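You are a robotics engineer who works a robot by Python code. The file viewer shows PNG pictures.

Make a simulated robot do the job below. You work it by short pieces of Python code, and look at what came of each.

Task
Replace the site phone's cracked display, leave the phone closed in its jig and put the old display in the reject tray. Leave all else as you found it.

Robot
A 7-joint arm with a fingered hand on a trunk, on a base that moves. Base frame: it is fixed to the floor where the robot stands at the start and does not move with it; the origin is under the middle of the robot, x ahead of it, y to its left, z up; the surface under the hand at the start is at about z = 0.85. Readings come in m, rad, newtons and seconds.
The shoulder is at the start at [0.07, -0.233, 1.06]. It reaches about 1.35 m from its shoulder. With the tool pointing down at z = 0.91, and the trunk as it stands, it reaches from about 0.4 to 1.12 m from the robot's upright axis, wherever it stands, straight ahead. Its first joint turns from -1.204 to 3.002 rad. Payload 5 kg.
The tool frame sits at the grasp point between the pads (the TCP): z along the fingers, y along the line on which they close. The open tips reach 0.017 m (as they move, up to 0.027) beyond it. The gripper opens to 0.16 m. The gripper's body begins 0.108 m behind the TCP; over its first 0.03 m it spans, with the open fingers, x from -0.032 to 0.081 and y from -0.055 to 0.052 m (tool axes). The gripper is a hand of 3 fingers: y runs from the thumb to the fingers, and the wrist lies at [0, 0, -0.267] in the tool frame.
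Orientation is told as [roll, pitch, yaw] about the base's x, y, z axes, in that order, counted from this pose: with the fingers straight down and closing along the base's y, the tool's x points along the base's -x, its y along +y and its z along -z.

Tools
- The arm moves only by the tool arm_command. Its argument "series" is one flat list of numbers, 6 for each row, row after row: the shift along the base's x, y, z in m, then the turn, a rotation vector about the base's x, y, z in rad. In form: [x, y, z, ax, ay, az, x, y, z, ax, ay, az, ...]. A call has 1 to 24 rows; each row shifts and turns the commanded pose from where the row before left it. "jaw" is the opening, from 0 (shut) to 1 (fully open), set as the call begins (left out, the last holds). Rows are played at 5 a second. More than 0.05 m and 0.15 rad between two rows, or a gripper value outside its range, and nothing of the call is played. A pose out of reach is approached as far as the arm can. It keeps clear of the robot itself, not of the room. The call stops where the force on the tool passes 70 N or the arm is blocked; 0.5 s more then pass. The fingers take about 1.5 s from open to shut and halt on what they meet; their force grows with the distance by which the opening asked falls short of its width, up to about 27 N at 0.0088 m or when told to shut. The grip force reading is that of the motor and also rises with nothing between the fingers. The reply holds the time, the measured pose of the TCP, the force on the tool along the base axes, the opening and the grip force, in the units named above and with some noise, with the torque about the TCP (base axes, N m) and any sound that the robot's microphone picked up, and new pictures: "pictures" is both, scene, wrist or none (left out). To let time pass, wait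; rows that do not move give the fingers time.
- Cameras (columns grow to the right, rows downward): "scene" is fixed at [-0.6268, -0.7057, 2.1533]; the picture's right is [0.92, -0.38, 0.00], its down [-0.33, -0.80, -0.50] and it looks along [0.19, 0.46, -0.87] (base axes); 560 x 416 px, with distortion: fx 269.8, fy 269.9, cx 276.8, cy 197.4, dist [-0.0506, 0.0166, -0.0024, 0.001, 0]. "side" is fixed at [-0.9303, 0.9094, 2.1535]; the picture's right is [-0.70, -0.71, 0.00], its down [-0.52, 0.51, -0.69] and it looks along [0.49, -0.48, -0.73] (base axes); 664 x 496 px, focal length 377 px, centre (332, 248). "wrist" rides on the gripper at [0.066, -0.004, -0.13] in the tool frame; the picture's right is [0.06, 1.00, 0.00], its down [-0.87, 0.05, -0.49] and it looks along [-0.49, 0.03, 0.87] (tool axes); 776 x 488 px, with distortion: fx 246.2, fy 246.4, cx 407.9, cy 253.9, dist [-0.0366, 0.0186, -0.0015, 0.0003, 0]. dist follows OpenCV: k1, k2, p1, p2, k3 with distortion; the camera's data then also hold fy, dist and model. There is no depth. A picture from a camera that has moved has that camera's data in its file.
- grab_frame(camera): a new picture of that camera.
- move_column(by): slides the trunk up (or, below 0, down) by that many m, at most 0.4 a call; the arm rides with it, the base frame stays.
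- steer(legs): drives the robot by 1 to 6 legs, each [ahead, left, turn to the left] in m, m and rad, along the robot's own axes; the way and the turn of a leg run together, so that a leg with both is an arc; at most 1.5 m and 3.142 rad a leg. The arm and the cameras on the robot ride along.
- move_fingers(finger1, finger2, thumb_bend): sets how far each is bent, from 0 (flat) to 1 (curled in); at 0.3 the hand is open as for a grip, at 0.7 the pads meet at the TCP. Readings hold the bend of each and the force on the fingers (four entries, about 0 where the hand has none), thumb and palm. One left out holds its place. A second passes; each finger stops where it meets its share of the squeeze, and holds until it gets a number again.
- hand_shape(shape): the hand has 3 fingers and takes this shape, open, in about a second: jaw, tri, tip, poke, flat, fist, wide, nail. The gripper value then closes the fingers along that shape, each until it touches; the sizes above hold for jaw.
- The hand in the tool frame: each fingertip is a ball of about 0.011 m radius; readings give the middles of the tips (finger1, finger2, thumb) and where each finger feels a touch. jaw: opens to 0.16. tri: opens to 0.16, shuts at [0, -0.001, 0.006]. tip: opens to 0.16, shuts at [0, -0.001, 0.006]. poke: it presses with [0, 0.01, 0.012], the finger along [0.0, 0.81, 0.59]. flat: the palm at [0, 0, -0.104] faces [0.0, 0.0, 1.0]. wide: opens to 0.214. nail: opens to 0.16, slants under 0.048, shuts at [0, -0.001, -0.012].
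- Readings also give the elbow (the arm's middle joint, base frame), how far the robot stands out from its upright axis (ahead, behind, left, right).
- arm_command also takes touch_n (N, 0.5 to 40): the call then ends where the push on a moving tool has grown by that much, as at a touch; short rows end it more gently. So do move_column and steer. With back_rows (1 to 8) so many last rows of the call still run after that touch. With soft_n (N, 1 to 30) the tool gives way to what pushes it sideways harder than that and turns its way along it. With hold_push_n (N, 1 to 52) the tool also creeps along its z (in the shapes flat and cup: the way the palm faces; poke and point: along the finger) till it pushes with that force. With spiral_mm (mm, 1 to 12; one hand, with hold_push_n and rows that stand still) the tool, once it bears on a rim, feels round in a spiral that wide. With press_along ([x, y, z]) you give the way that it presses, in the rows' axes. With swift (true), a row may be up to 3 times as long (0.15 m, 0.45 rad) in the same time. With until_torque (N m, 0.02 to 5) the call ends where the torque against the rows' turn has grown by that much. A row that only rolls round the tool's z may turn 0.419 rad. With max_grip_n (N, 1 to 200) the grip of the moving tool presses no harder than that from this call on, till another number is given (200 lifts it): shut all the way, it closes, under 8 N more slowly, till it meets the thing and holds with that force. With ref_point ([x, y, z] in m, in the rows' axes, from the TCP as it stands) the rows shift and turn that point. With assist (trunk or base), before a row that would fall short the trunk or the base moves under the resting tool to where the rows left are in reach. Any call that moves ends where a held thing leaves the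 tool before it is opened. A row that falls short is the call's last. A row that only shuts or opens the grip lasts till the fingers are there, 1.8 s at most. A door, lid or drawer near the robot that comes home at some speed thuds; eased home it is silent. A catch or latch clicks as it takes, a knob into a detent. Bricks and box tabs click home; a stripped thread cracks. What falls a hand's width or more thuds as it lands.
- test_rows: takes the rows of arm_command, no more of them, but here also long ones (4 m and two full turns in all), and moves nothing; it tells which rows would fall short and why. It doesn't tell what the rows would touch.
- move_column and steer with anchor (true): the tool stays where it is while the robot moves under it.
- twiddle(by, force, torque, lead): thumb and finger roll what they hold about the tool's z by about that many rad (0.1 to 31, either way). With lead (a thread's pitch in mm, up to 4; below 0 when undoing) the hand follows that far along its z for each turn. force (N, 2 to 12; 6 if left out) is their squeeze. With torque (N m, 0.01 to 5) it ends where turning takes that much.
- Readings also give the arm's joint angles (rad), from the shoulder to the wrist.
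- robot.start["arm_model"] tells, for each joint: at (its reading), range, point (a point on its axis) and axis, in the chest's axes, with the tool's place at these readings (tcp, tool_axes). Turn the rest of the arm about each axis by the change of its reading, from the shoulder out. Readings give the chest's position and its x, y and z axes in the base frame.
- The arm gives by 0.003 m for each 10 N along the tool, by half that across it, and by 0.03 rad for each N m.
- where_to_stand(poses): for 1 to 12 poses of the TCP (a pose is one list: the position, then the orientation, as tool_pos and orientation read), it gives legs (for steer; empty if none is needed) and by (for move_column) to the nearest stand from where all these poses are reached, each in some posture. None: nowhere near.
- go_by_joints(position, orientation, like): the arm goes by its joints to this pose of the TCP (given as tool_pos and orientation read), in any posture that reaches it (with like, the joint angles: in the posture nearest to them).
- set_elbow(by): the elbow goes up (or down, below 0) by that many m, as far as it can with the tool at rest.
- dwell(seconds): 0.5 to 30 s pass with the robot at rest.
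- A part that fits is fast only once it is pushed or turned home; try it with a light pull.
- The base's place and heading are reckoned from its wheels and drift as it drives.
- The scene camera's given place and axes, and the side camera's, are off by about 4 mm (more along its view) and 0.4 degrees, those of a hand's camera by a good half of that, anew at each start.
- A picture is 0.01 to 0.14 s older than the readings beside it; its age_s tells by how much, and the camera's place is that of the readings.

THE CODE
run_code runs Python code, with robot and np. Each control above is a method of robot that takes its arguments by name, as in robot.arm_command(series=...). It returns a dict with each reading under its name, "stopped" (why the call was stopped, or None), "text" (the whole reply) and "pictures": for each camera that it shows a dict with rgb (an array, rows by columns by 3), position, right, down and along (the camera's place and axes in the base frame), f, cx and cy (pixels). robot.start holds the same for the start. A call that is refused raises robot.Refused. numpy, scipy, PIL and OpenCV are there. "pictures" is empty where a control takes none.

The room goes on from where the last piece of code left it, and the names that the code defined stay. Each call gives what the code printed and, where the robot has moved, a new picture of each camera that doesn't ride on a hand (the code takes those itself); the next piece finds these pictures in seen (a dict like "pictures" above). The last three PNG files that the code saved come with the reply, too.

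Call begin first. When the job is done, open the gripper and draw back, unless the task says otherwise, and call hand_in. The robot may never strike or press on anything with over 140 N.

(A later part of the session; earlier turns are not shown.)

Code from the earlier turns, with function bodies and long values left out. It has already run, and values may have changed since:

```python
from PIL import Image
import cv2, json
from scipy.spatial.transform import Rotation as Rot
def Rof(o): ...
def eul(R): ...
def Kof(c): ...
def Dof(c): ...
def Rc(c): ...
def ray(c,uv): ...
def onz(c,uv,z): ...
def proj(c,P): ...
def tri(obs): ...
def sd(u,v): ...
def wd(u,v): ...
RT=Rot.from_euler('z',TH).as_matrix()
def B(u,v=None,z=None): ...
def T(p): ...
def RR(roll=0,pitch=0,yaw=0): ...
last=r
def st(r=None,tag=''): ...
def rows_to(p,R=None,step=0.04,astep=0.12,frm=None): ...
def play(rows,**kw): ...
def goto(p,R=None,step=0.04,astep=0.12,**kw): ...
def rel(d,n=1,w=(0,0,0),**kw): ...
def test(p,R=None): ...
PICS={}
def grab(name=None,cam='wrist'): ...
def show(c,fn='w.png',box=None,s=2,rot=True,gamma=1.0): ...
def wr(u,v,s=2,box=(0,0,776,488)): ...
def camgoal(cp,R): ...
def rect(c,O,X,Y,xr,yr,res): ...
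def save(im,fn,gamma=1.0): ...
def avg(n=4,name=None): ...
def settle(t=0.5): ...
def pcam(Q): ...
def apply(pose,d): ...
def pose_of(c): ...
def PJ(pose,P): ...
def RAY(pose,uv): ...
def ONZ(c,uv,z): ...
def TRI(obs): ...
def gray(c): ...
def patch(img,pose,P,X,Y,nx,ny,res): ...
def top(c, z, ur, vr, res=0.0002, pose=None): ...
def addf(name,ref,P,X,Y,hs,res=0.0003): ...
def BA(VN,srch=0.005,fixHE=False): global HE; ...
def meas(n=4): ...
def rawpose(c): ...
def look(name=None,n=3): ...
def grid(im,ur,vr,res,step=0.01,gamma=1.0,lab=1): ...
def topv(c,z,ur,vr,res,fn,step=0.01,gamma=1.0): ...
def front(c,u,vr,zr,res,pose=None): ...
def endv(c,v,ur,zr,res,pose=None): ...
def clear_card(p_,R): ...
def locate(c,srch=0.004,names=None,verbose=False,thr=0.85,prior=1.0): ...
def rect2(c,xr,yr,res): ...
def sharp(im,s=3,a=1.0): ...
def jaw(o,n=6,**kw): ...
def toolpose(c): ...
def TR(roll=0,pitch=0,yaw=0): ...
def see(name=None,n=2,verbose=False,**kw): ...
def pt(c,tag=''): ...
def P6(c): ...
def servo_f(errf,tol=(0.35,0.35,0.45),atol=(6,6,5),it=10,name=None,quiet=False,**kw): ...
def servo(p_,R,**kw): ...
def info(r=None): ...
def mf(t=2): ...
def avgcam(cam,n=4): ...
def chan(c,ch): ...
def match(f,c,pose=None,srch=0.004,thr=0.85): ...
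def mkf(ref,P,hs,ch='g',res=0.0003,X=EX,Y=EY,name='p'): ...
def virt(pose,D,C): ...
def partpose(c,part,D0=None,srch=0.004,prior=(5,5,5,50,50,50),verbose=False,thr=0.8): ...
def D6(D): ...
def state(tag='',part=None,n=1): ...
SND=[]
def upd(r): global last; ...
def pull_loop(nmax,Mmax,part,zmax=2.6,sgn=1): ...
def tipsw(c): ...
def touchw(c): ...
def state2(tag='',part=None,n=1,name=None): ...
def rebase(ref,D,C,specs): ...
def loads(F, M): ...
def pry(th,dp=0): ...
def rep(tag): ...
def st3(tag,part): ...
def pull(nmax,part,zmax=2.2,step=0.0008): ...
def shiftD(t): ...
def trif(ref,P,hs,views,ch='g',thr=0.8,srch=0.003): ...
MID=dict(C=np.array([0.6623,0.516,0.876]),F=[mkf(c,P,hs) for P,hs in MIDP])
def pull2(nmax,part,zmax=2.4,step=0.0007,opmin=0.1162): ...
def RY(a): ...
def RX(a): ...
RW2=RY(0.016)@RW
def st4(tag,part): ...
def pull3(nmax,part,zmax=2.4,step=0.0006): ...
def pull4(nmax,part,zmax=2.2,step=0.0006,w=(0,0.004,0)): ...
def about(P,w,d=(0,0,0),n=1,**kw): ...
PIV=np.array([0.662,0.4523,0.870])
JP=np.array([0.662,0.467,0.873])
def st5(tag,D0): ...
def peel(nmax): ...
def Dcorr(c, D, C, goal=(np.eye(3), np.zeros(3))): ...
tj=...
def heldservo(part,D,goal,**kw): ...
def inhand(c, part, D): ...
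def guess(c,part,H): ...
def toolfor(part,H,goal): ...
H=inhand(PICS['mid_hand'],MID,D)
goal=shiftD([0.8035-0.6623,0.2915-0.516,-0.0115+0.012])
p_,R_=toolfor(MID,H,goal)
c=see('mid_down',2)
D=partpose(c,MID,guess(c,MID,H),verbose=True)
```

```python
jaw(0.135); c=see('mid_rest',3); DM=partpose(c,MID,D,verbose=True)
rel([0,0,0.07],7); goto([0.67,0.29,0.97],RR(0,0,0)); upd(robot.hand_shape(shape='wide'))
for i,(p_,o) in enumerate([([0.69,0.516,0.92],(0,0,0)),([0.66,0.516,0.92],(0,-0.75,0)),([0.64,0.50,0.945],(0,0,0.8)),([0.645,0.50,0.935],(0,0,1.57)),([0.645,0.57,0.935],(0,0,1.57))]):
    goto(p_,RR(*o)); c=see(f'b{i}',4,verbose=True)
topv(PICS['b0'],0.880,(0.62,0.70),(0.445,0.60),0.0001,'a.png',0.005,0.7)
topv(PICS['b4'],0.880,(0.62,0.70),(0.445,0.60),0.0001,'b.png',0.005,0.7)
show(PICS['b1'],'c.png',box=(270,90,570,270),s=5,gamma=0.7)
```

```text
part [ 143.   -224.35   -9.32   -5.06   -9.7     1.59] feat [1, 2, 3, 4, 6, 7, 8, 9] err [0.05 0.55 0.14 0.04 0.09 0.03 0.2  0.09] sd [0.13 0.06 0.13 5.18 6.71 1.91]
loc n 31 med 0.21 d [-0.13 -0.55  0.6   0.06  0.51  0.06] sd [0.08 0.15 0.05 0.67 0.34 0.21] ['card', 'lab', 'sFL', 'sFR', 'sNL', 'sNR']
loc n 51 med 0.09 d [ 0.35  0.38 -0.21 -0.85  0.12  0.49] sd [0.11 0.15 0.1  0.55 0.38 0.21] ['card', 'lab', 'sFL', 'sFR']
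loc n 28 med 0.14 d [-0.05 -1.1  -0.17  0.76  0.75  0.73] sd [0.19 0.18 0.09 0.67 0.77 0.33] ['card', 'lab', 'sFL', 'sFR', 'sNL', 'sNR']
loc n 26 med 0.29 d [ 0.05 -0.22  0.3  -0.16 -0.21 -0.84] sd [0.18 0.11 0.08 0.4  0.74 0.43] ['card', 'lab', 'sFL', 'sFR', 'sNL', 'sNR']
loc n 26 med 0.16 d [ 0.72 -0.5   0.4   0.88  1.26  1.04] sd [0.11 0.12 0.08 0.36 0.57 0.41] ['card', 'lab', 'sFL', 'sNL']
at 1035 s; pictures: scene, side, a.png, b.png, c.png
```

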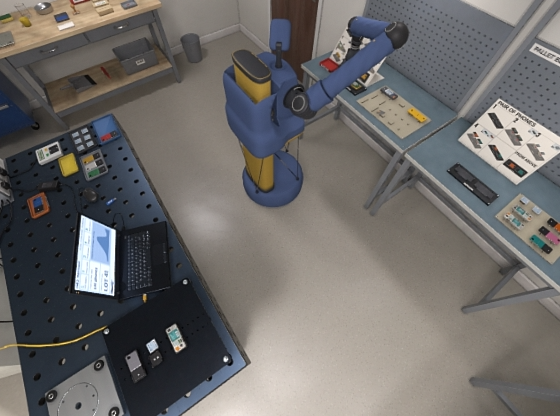

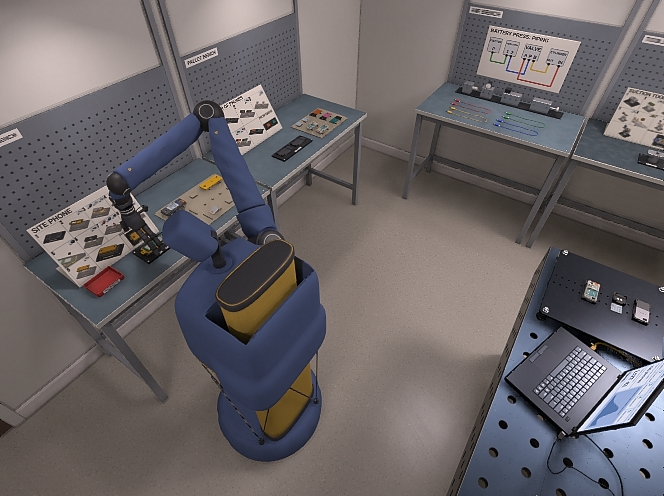

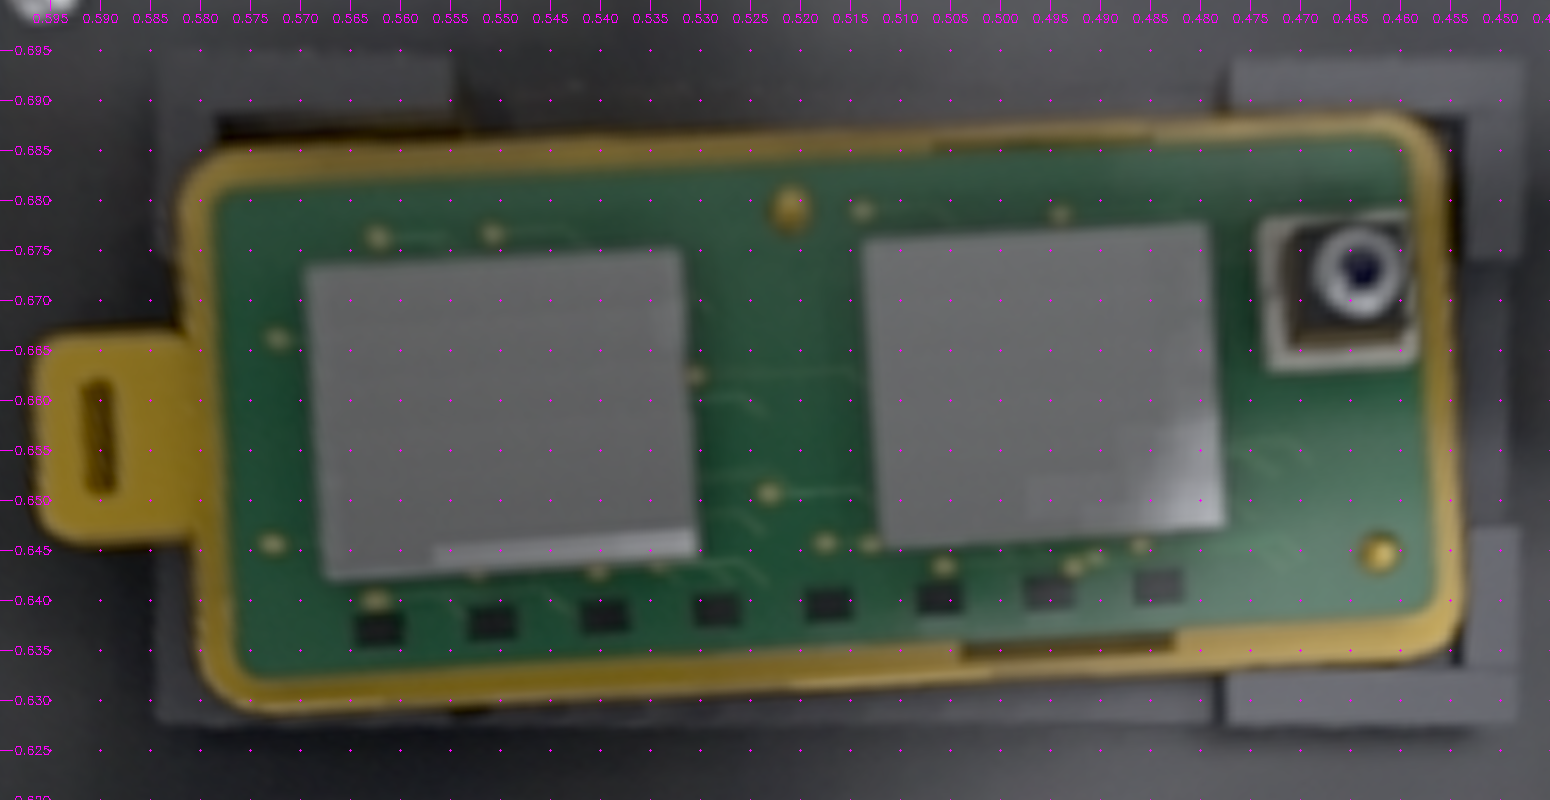

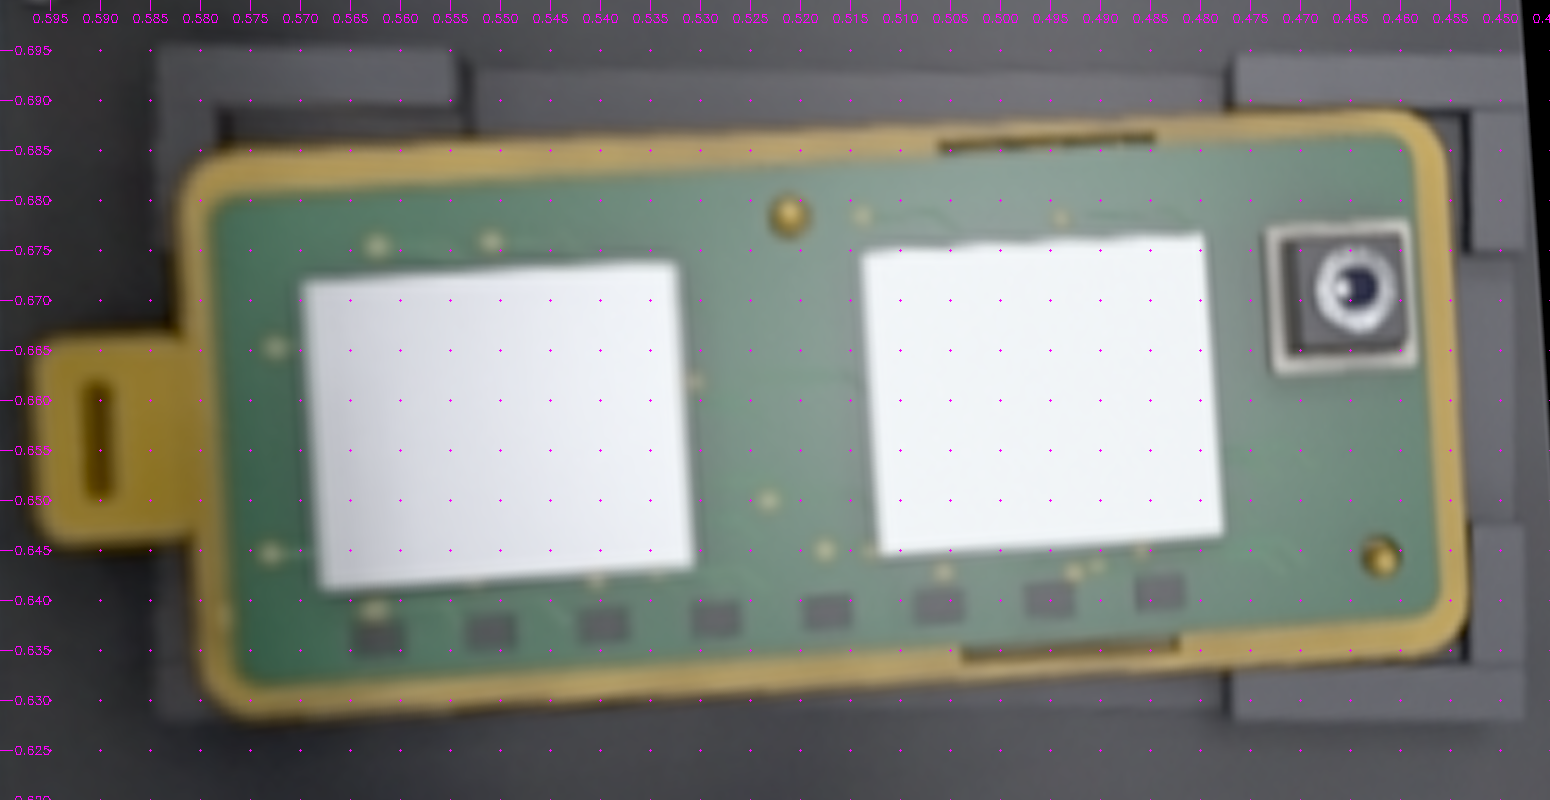

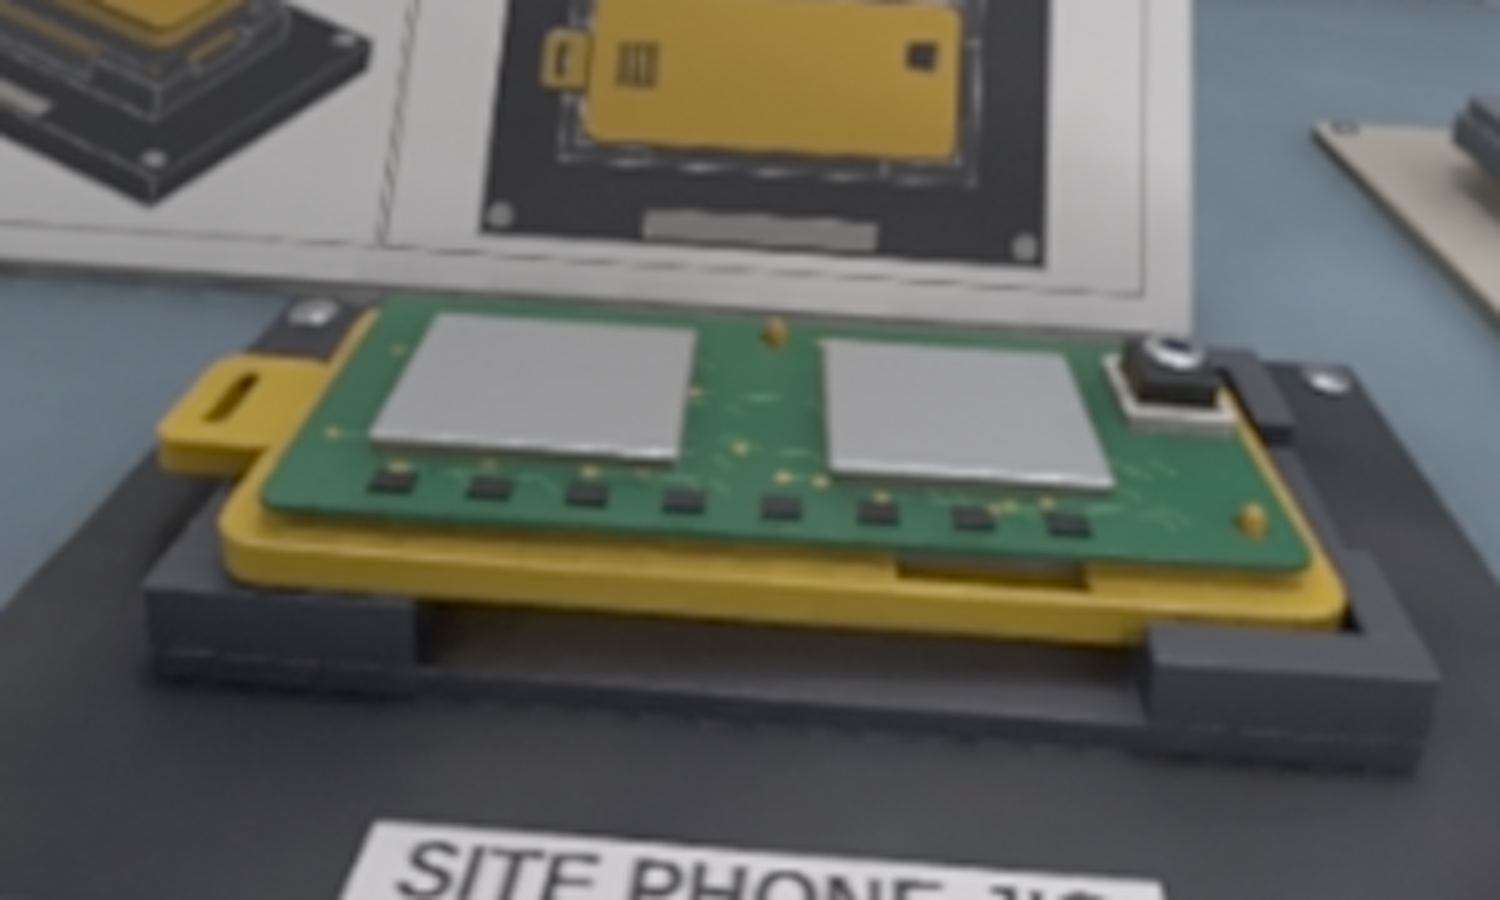

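```python
def RZ(a): return Rot.from_rotvec([0,0,a]).as_matrix()
BV=[PICS[f'b{i}'] for i in range(5)]
chips=[trif(BV[0],(0.6372+0.00062*i,0.562-0.0111*i,0.882),0.004,BV) for i in (0,2,4,7)]
pads=[trif(BV[0],P,0.003,BV) for P in [(0.6763,0.562,0.884),(0.666,0.572,0.884),(0.6507,0.523,0.882),(0.679,0.5137,0.882),(0.6785,0.494,0.881)]]
upd(robot.hand_shape(shape='jaw')); jaw(0.072)
RS=RZ(0.047)@RX(0.044)@RW2
goto([0.6595,0.516,0.92],RT@RS)
servo([0.6595,0.516,0.90],RS,quiet=True,tol=(.8,.8,1))
r=rel([0,0,-0.015],8,touch_n=3)
c=servo([0.6595,0.516,0.8822],RS,quiet=True,tol=(.5,.7,.4))
jaw(0.0,10,max_grip_n=5); F,M,c=state2('grip',None,2); print(last['opening'])
show(c,'a.png',box=(260,60,580,330),s=4,gamma=0.7)
```

```text
[636.46 561.46 883.93] [1.   0.3  0.11 0.29 0.36]
[637.58 539.63 882.95] [1.31 0.35 0.26 0.26 0.69]
[638.48 517.29 883.14] [1.87 0.58 1.45]
no match [0.6415 0.4843 0.882 ]
[676.16 562.   883.53] [0.41 0.15 0.26]
[665.75 572.4  883.96] [0.7  0.37 0.23 0.18]
[650.37 523.08 882.37] [0.46 0.34 0.23 0.15 0.45]
[678.93 513.64 881.66] [0.26 0.23]
[677.88 493.59 881.4 ] [0.93 0.51 0.61 0.92]
  it 2 err mm [ 0.03  0.02 -0.49] mrad [ 1.6  2.6 -0.7] n 12 F [ 0.6  0.6 -0.2]
  it 5 err mm [0.16 0.46 0.15] mrad [ 2.1  2.4 -2.2] n 14 F [0.5 0.2 0.6]
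grip F [ 0.5 -0.4 -0.4] M [ 0.02 -0.04 -0.02] tool [659.5 515.6 882. ] [ 0.012 -0.043  1.623] part  ff [2.5, 2.5, 5.7] 
      tips [[624.6, 499.1, 876.9], [622.4, 529.2, 878.6], [698.6, 517.6, 877.9]] touch [[632.7, 499.1, 876.1], [632.1, 529.8, 877.5], [690.3, 518.0, 876.5]]
0.0521
at 1055 s; pictures: scene, side, a.png
```

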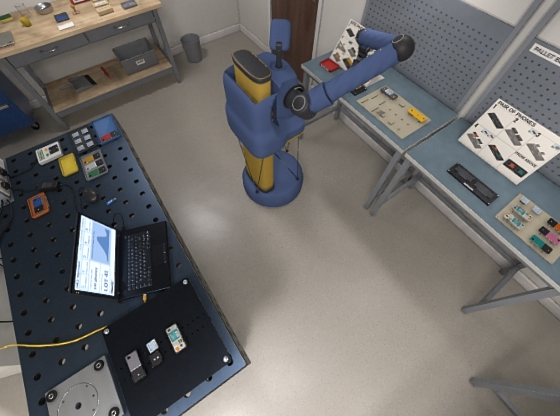

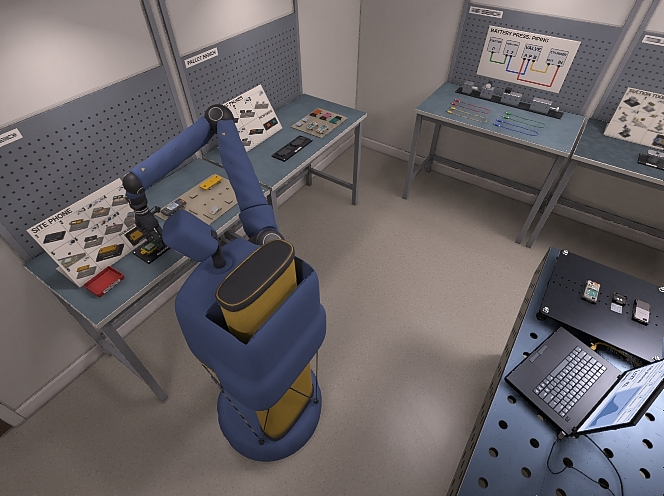

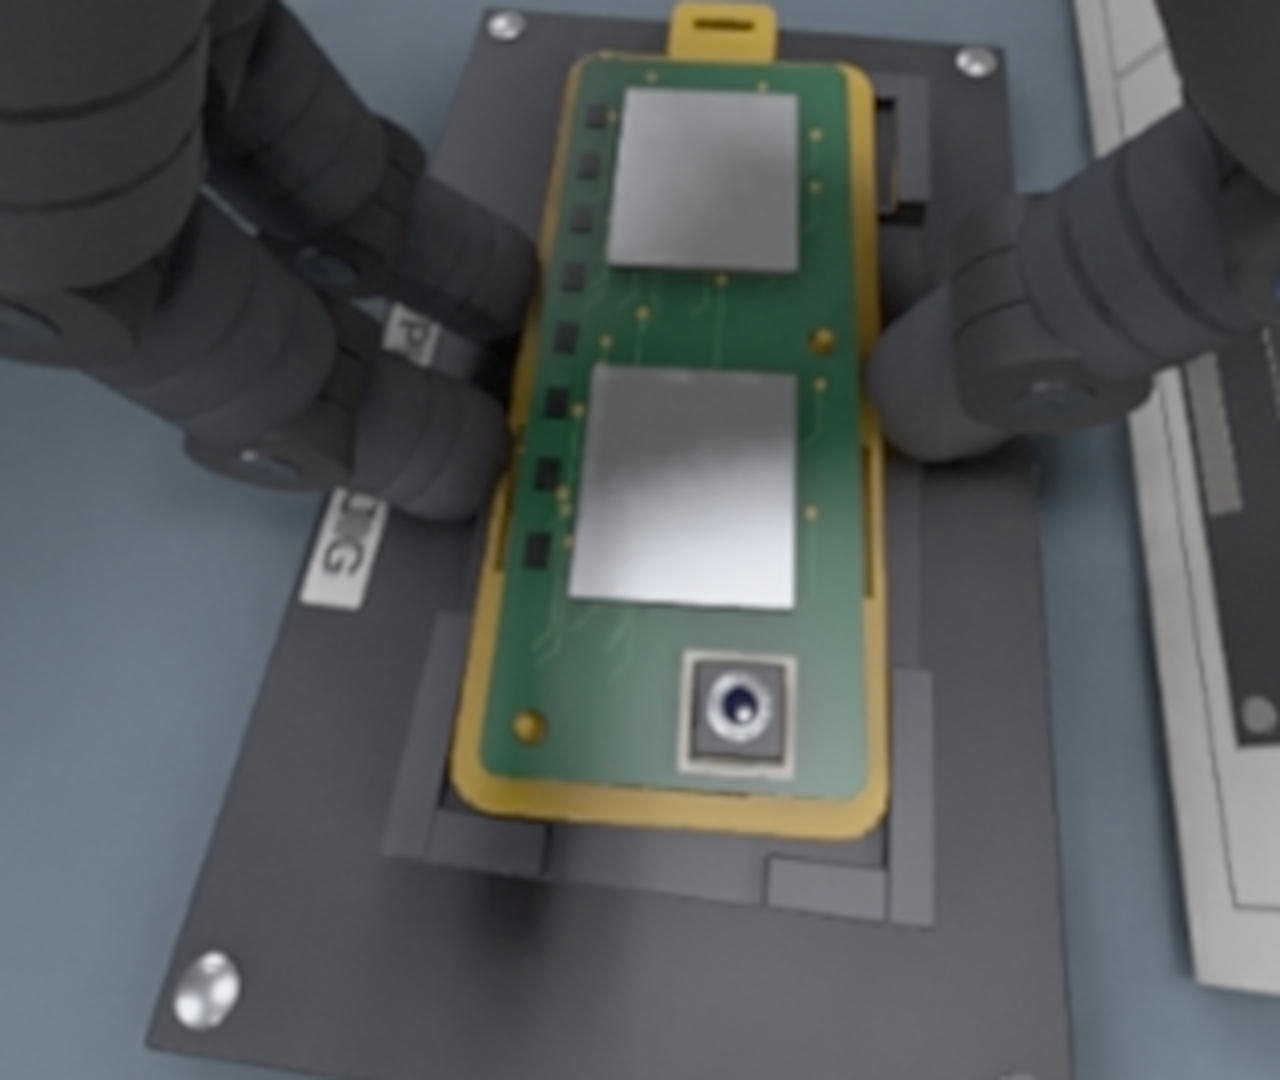

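```python
about(PIV,[0.008,0,0],n=1)
about(JP,[0,0,-0.047],d=(0,-0.0009,0),n=6); F,M,c=state2('turned',None,3)
topv(c,0.8785,(0.62,0.70),(0.445,0.60),0.0001,'a.png',0.005,0.7)
```

```text
turned F [-0.1  0.1 -0.2] M [0.04 0.01 0.03] tool [662.1 515.2 883. ] [ 0.014 -0.054  1.578] part  ff [2.8, 2.4, 5.2] 
      tips [[626.6, 500.4, 877.8], [625.6, 530.5, 879.8], [701.3, 515.5, 878.8]] touch [[635.5, 499.5, 876.7], [634.9, 530.9, 879.0], [691.4, 516.4, 878.7]]
at 1058 s; pictures: scene, side, a.png
```

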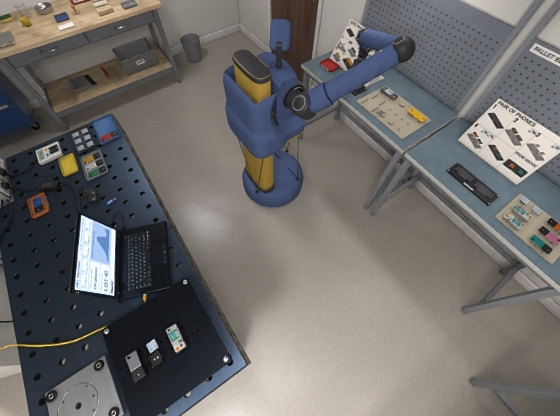

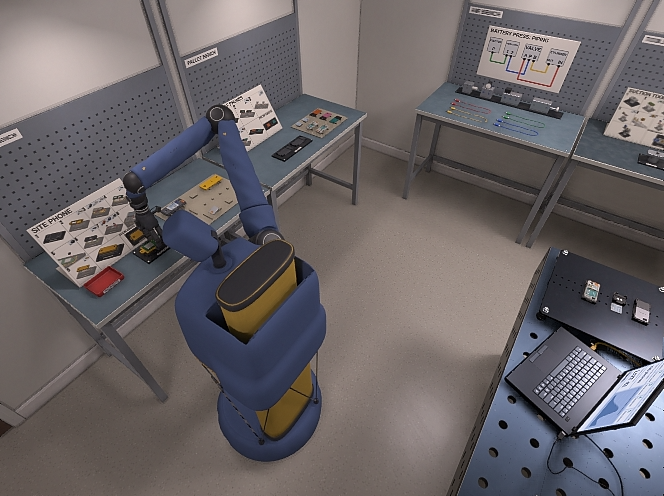

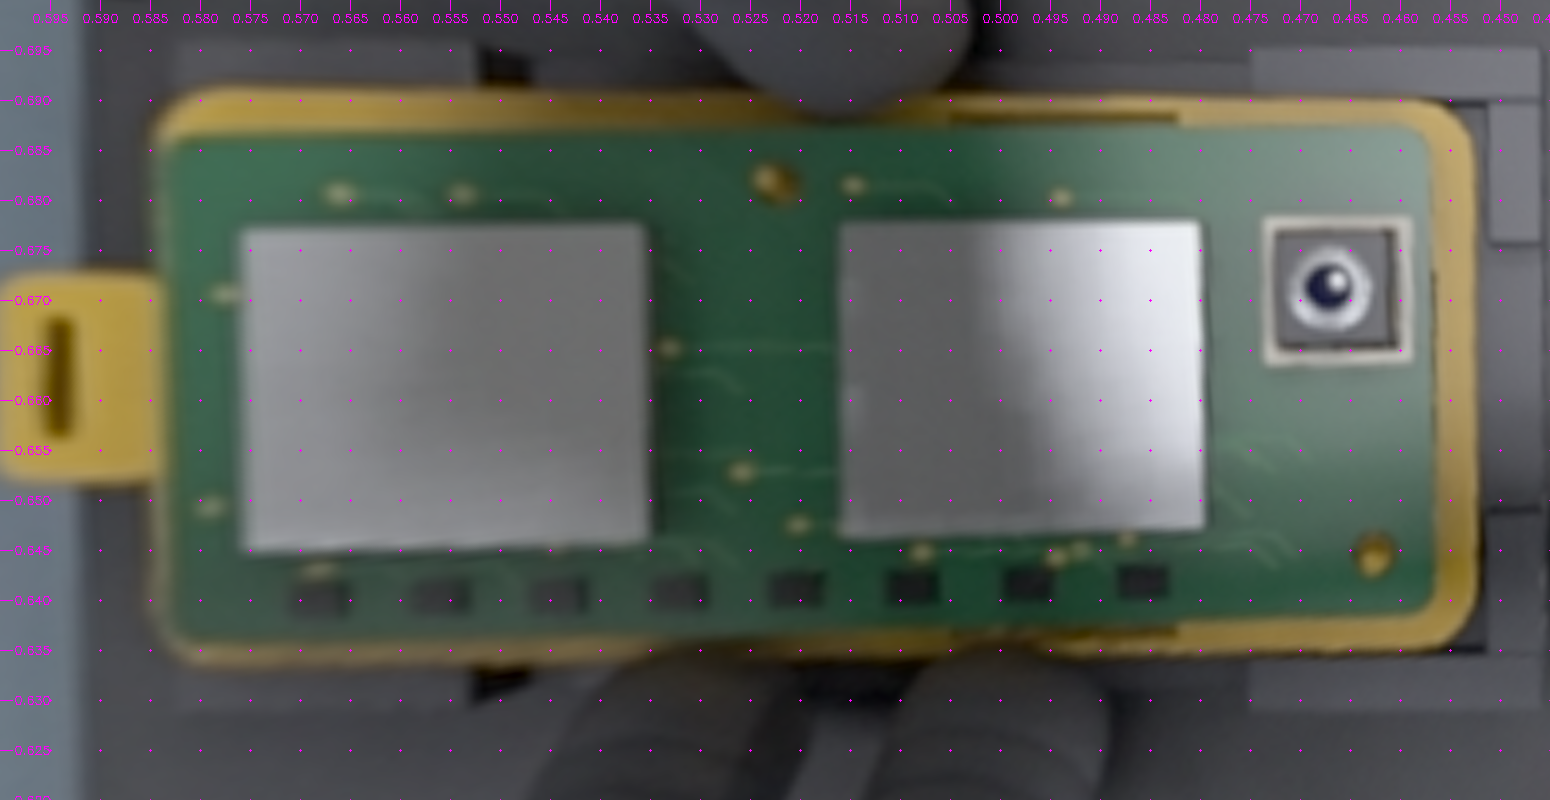

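```python
about(PIV,[-0.03,0,0],d=(0,-0.0004,0),n=4); F,M,c=state2('lower',None,1)
about(PIV,[-0.025,0,0],n=4); F,M,c=state2('lower',None,1)
jaw(0.072); rel([0,0,0.05],6); upd(robot.hand_shape(shape='wide'))
for i,(p_,o) in list(enumerate([([0.69,0.516,0.92],(0,0,0)),([0.66,0.516,0.92],(0,-0.75,0)),([0.64,0.50,0.945],(0,0,0.8)),([0.645,0.50,0.935],(0,0,1.57)),([0.645,0.57,0.935],(0,0,1.57))]))[::-1]:
    goto(p_,RR(*o)); c=see(f'b{i}',4)
topv(PICS['b0'],0.8793,(0.62,0.70),(0.445,0.60),0.0001,'a.png',0.005,0.7)
zr=(0.865,0.89);vr=(0.445,0.59)
a=grid(front(PICS['b1'],0.6340,vr,zr,0.0001),zr,vr,0.0001,0.005,0.6)
b=grid(front(PICS['b1'],0.6377,vr,zr,0.0001),zr,vr,0.0001,0.005,0.6)
Image.fromarray(np.vstack([a,b])).save('b.png')
BV=[PICS[f'b{i}'] for i in range(5)]
```

```text
lower F [-0.3  0.2 -0.3] M [ 0.01 -0.01 -0.01] tool [661.7 515.6 881.5] [ 0.012 -0.02   1.577] part  ff [3.2, 2.5, 5.4] 
      tips [[626.1, 500.6, 876.8], [625.2, 530.8, 877.8], [700.8, 515.7, 877.5]] touch [[634.2, 500.2, 875.6], [634.3, 531.2, 877.7], [690.4, 516.0, 876.9]]
lower F [-0.  -0.1  2.8] M [ 0.02  0.04 -0.01] tool [661.8 515.8 880.9] [0.014 0.004 1.577] part  ff [3.9, 3.4, 6.2] 
      tips [[626.2, 500.7, 876.6], [625.3, 530.9, 876.9], [700.9, 515.7, 876.8]] touch [[633.3, 500.7, 873.8], [632.2, 530.4, 874.1], [692.3, 515.8, 875.7]]
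at 1078 s; pictures: scene, side, a.png, b.png
```

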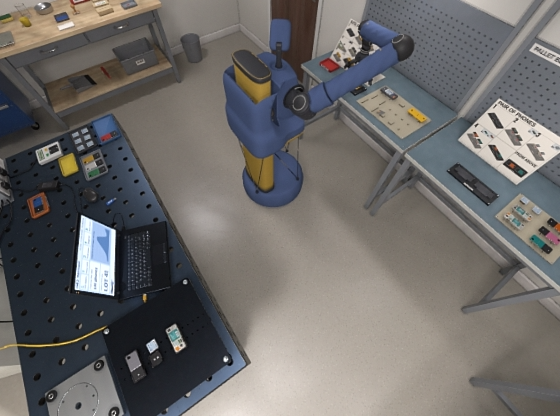

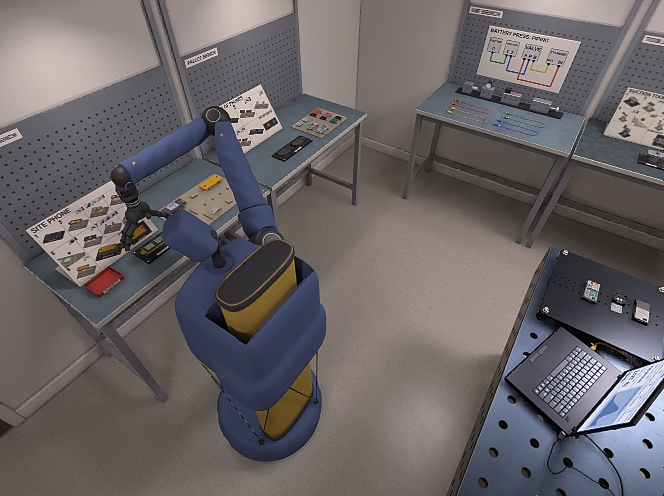

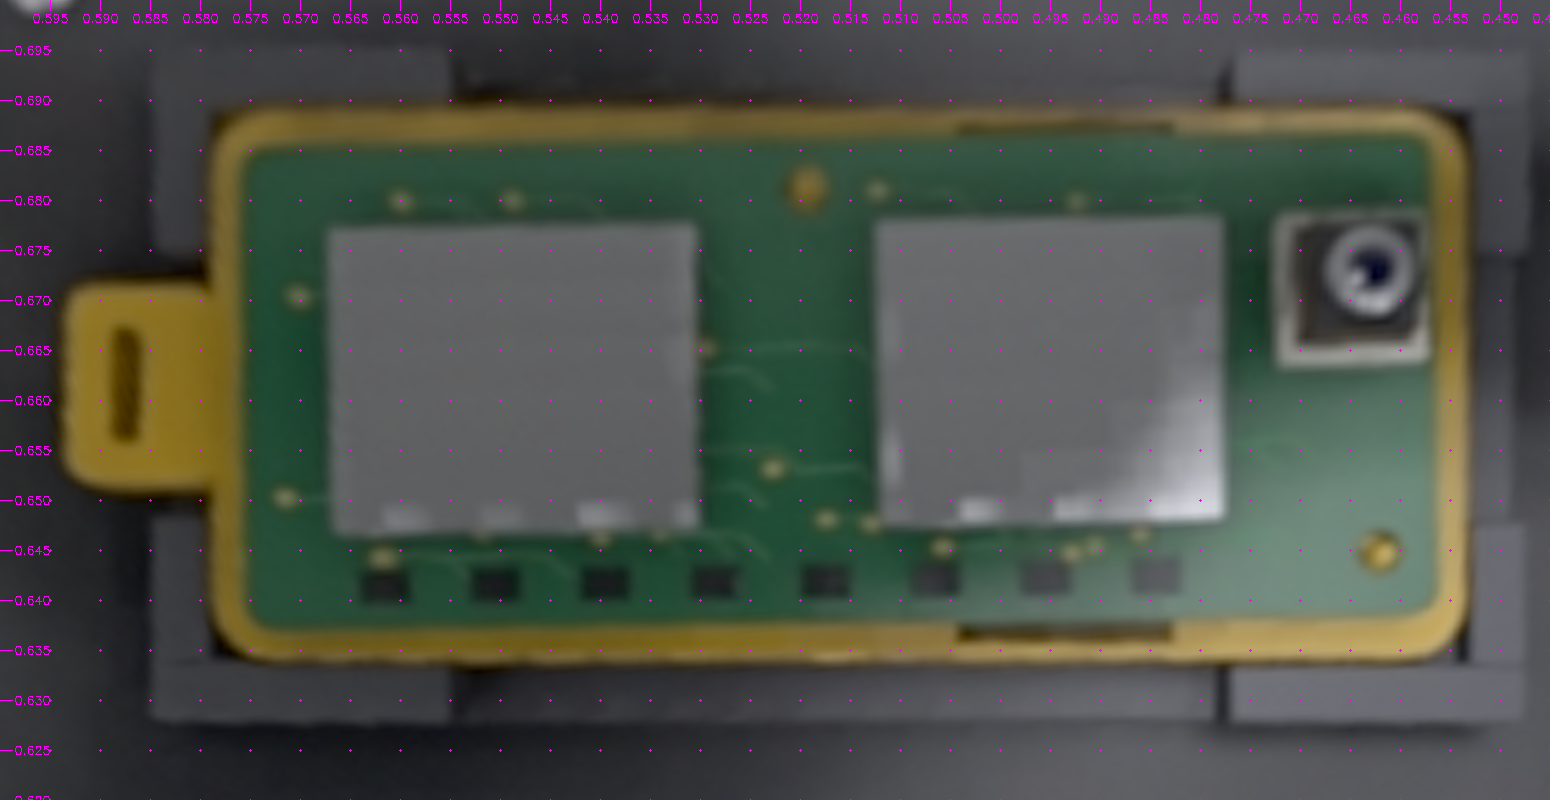

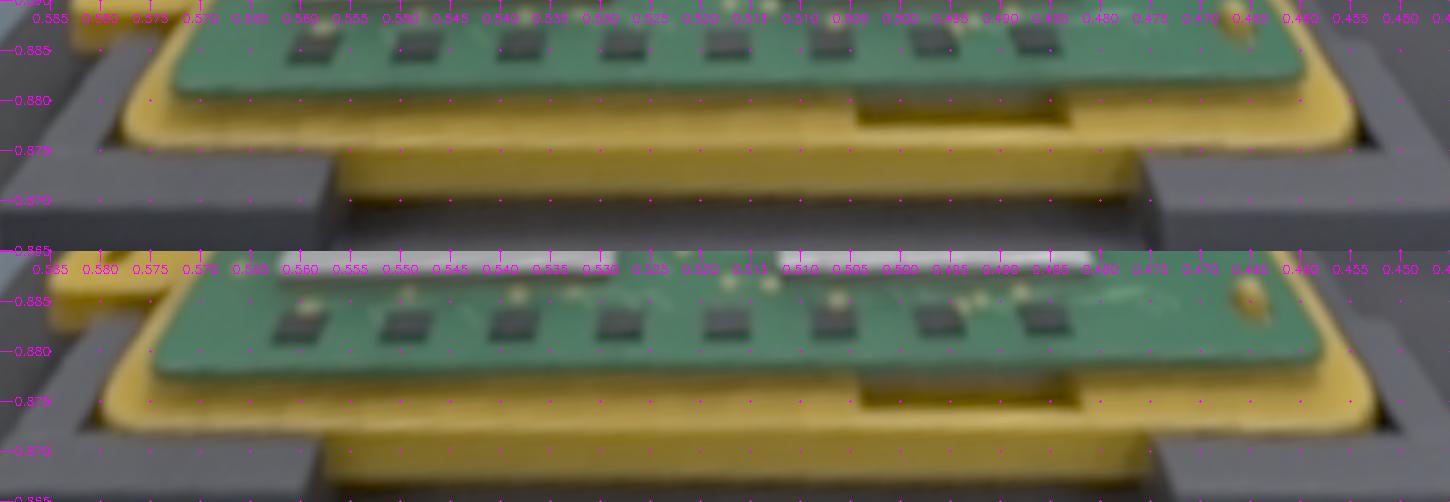

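```python
for k in ['b0','b1','b2','b3','b4']:
    c=PICS[k]; Rt,p_=toolpose(c); print(k,np.round(p_,4),np.round(eul(Rt),3))
topv(PICS['b0'],0.879,(0.62,0.71),(0.44,0.60),0.00015,'a.png',gamma=0.8)
show(PICS['b0'],'b.png',s=2)
show(PICS['b1'],'c.png',s=2)
print(last['text'])
```

```text
b0 [0.692  0.5148 0.9181] [-0.003  0.001  0.003]
b1 [0.6602 0.5175 0.9203] [ 0.002 -0.749 -0.004]
b2 [0.6427 0.4987 0.943 ] [0.001 0.005 0.8  ]
b3 [0.6444 0.5004 0.9366] [-0.003 -0.004  1.576]
b4 [0.6427 0.5697 0.9342] [0.004 0.002 1.565]
time_s: 1077.9
tool_pos: [0.5774, 0.6427, 0.9182]
orientation: [-0.002, 0.0, 0.202]
contact_force: [-0.4, 0.6, -0.2]
mean force: [0.08, 0.0, 0.07]
moment: [0.0, 0.04, -0.03]
opening: 0.214
grasp_force: 0.1
shape: wide
bend: [0.08, 0.08, 0.0]
finger forces: [0.1, 0.1, 0.0, 0.0, 0.0, 0.0]
fingertips: [[0.015, 0.1189, -0.0123], [-0.0158, 0.1188, -0.0117], [-0.0002, -0.1187, -0.0153]]
joint angles: [2.299, 0.457, -2.089, 1.953, -1.183, 0.531, 1.431]
elbow: [0.4298, 0.2437, 1.3886]
trunk travel left (down, up): [-0.449, 0.491]
robot x, y, heading: [-0.1186, 0.5912, 0.197]
stands out: [0.747, 0.28, 0.28, 0.548]
chest position: [-0.114, 0.5902, 1.0589]
chest axes: [[0.9796, 0.2007, -0.0043], [-0.2007, 0.9797, 0.003], [0.0048, -0.0021, 1.0]]
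at 1078 s; pictures: a.png, b.png, c.png
```

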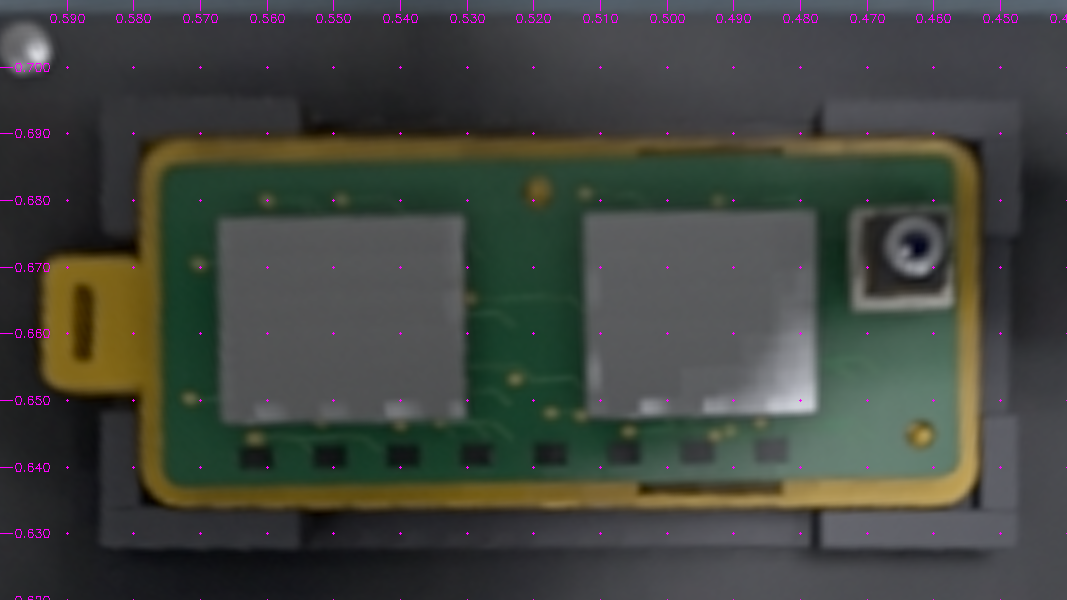

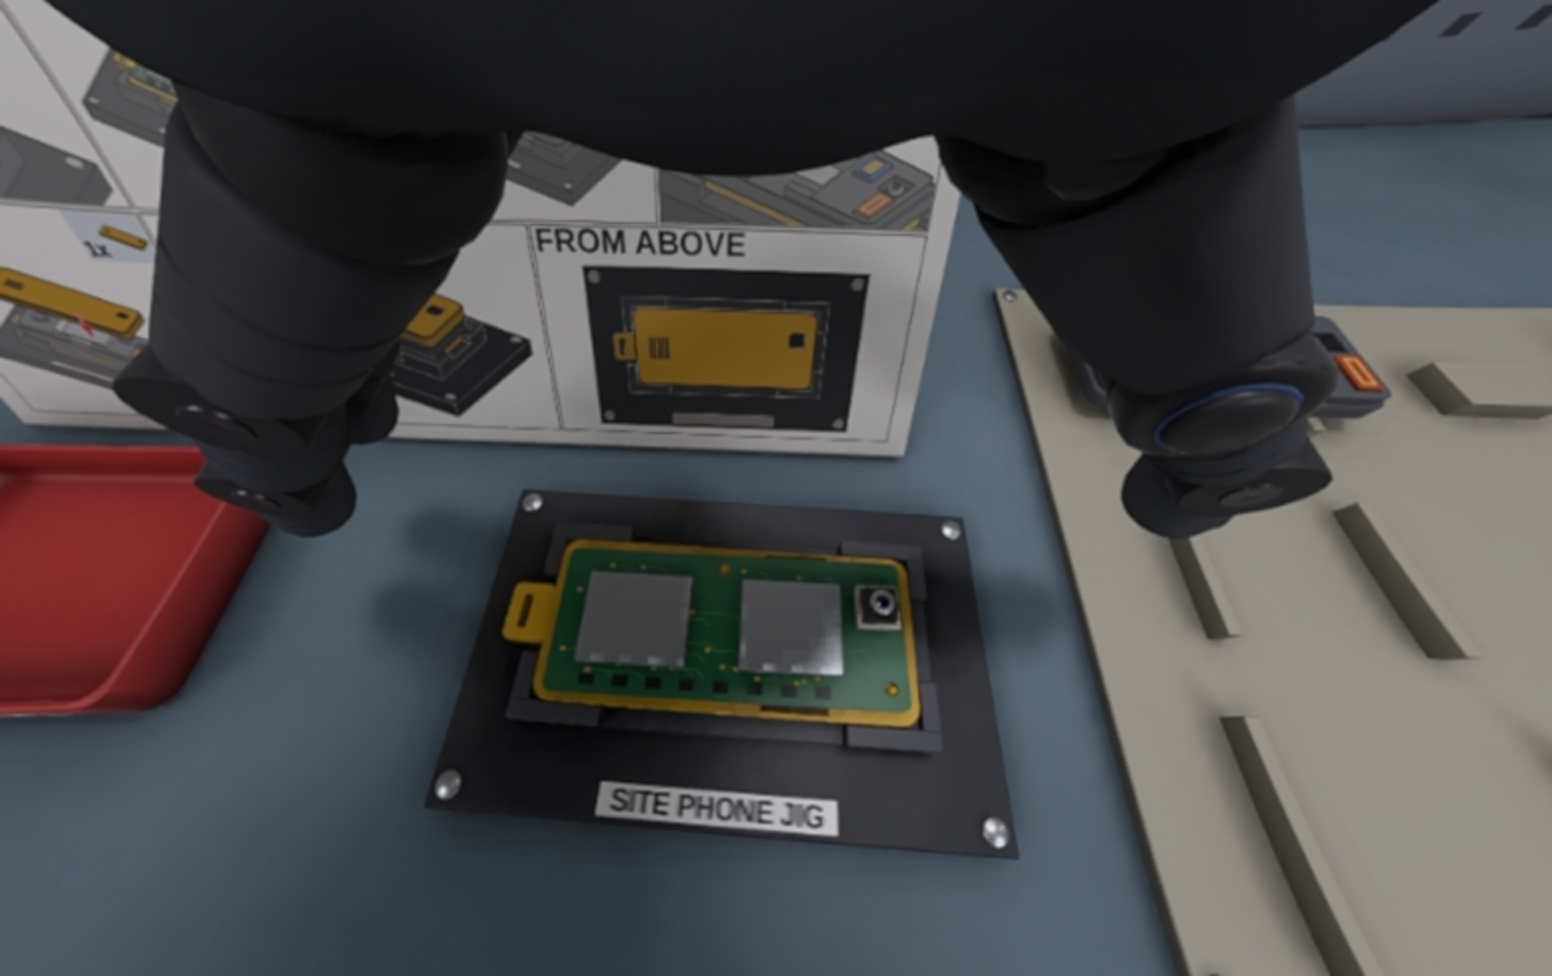

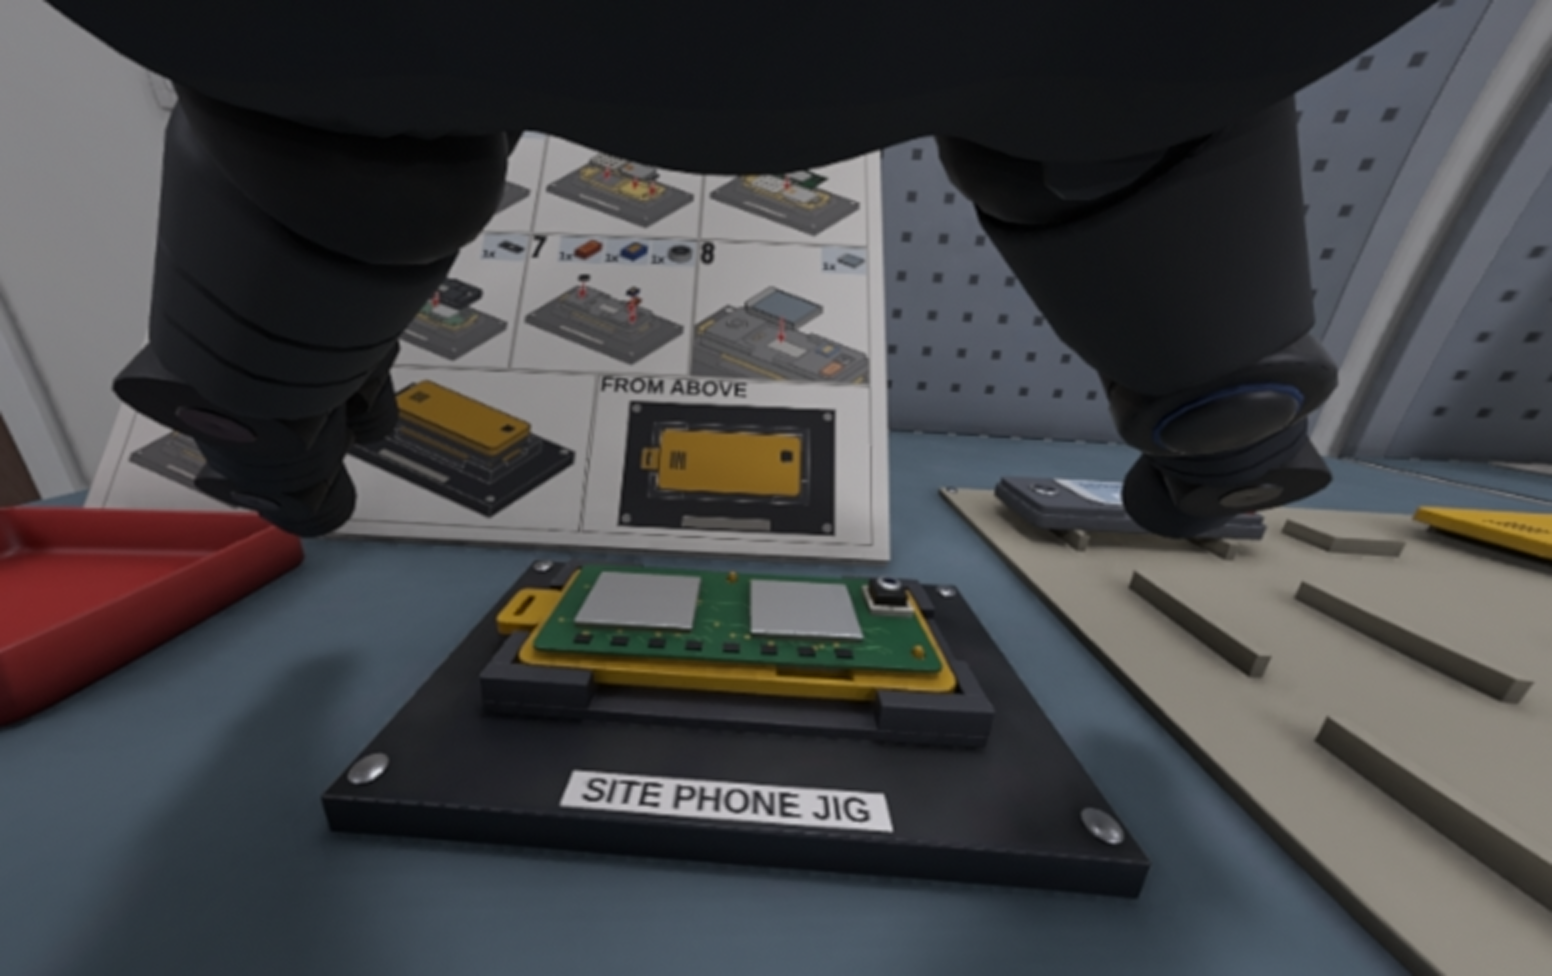

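```python
print(list(PICS.keys()))
goto((0.66,0.516,0.95),RR(0,0,0))
upd(robot.hand_shape(shape='nail'))
ims=[]
for o in (0.066,0.058,0.052,0.048,0.040):
    jaw(o,8); c=see('n%d'%(o*1000),n=3); print(o,last['opening'],last['bend'],last['fingertips'])
    ims.append(np.asarray(c['rgb'],np.float32)[::-1,::-1][150:310,220:560])
im=np.vstack(ims); im=cv2.resize(im,None,fx=2.5,fy=2.5,interpolation=cv2.INTER_CUBIC)
Image.fromarray((255*(np.clip(im,0,255)/255)**0.55).astype(np.uint8)).save('a.png')
```

```text
['card0', 'card1', 'card2', 'ph0', 'mat0', 'mat1', 'ph1', 'cal0', 'cal1', 'cal2', 'cal3', 'cal4', 'k0', 'k1', 'k2', 'k3', 'k4', 'k5', 'k6', 'k7', 'm0', 'm1', 'm2', 'm3', 'm4', 'm5', 'm6', 'm7', 'm8', 'm9', 'm10', 'm11', 'cc0', 'cc1', 'cc2', 'cc3', 'cc4', 'cc5', 'jaw56', 'jaw40', 'tip56', 'tip40', 'nail56', 'nail40', 'pre', 'nailtouch0', 'nailtouch1', 'nailtouch2', 'nailtouch3', 'cov_open', 'cov_g1', 'cov_g2', 'cov_l1', 'tab0', 'cov_l2', 'mid_open', 'mid_g', 'len0', 'len1', 'len2', 'len3', 'pop1', 'cov_hand', 'cov_down', 'cov_rest', 'o0', 'o1', 'o2', 'o3', 'o4', 'midw_open', 'midw_g', 'low1', 'mid_hand', 'mid_down', 'mid_rest', 'b0', 'b1', 'b2', 'b3', 'b4']
0.066 0.0661 [0.54, 0.54, 0.5] [[0.0151, 0.0435, 0.0019], [-0.0152, 0.0439, 0.0012], [-0.0001, -0.045, 0.0004]]
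0.058 0.0574 [0.58, 0.58, 0.42] [[0.0147, 0.039, -0.0043], [-0.0147, 0.0394, -0.0044], [0.0009, -0.0417, -0.0052]]
0.052 0.0516 [0.6, 0.6, 0.45] [[0.0145, 0.0361, -0.0086], [-0.0148, 0.0361, -0.0098], [-0.0003, -0.0379, -0.0099]]
0.048 0.0487 [0.62, 0.62, 0.46] [[0.0146, 0.0343, -0.0116], [-0.0155, 0.0347, -0.0117], [0.0001, -0.0355, -0.0132]]
0.04 0.0407 [0.64, 0.64, 0.5] [[0.0146, 0.0312, -0.0118], [-0.0148, 0.031, -0.0116], [0.0004, -0.032, -0.0142]]
at 1095 s; pictures: scene, side, a.png
```

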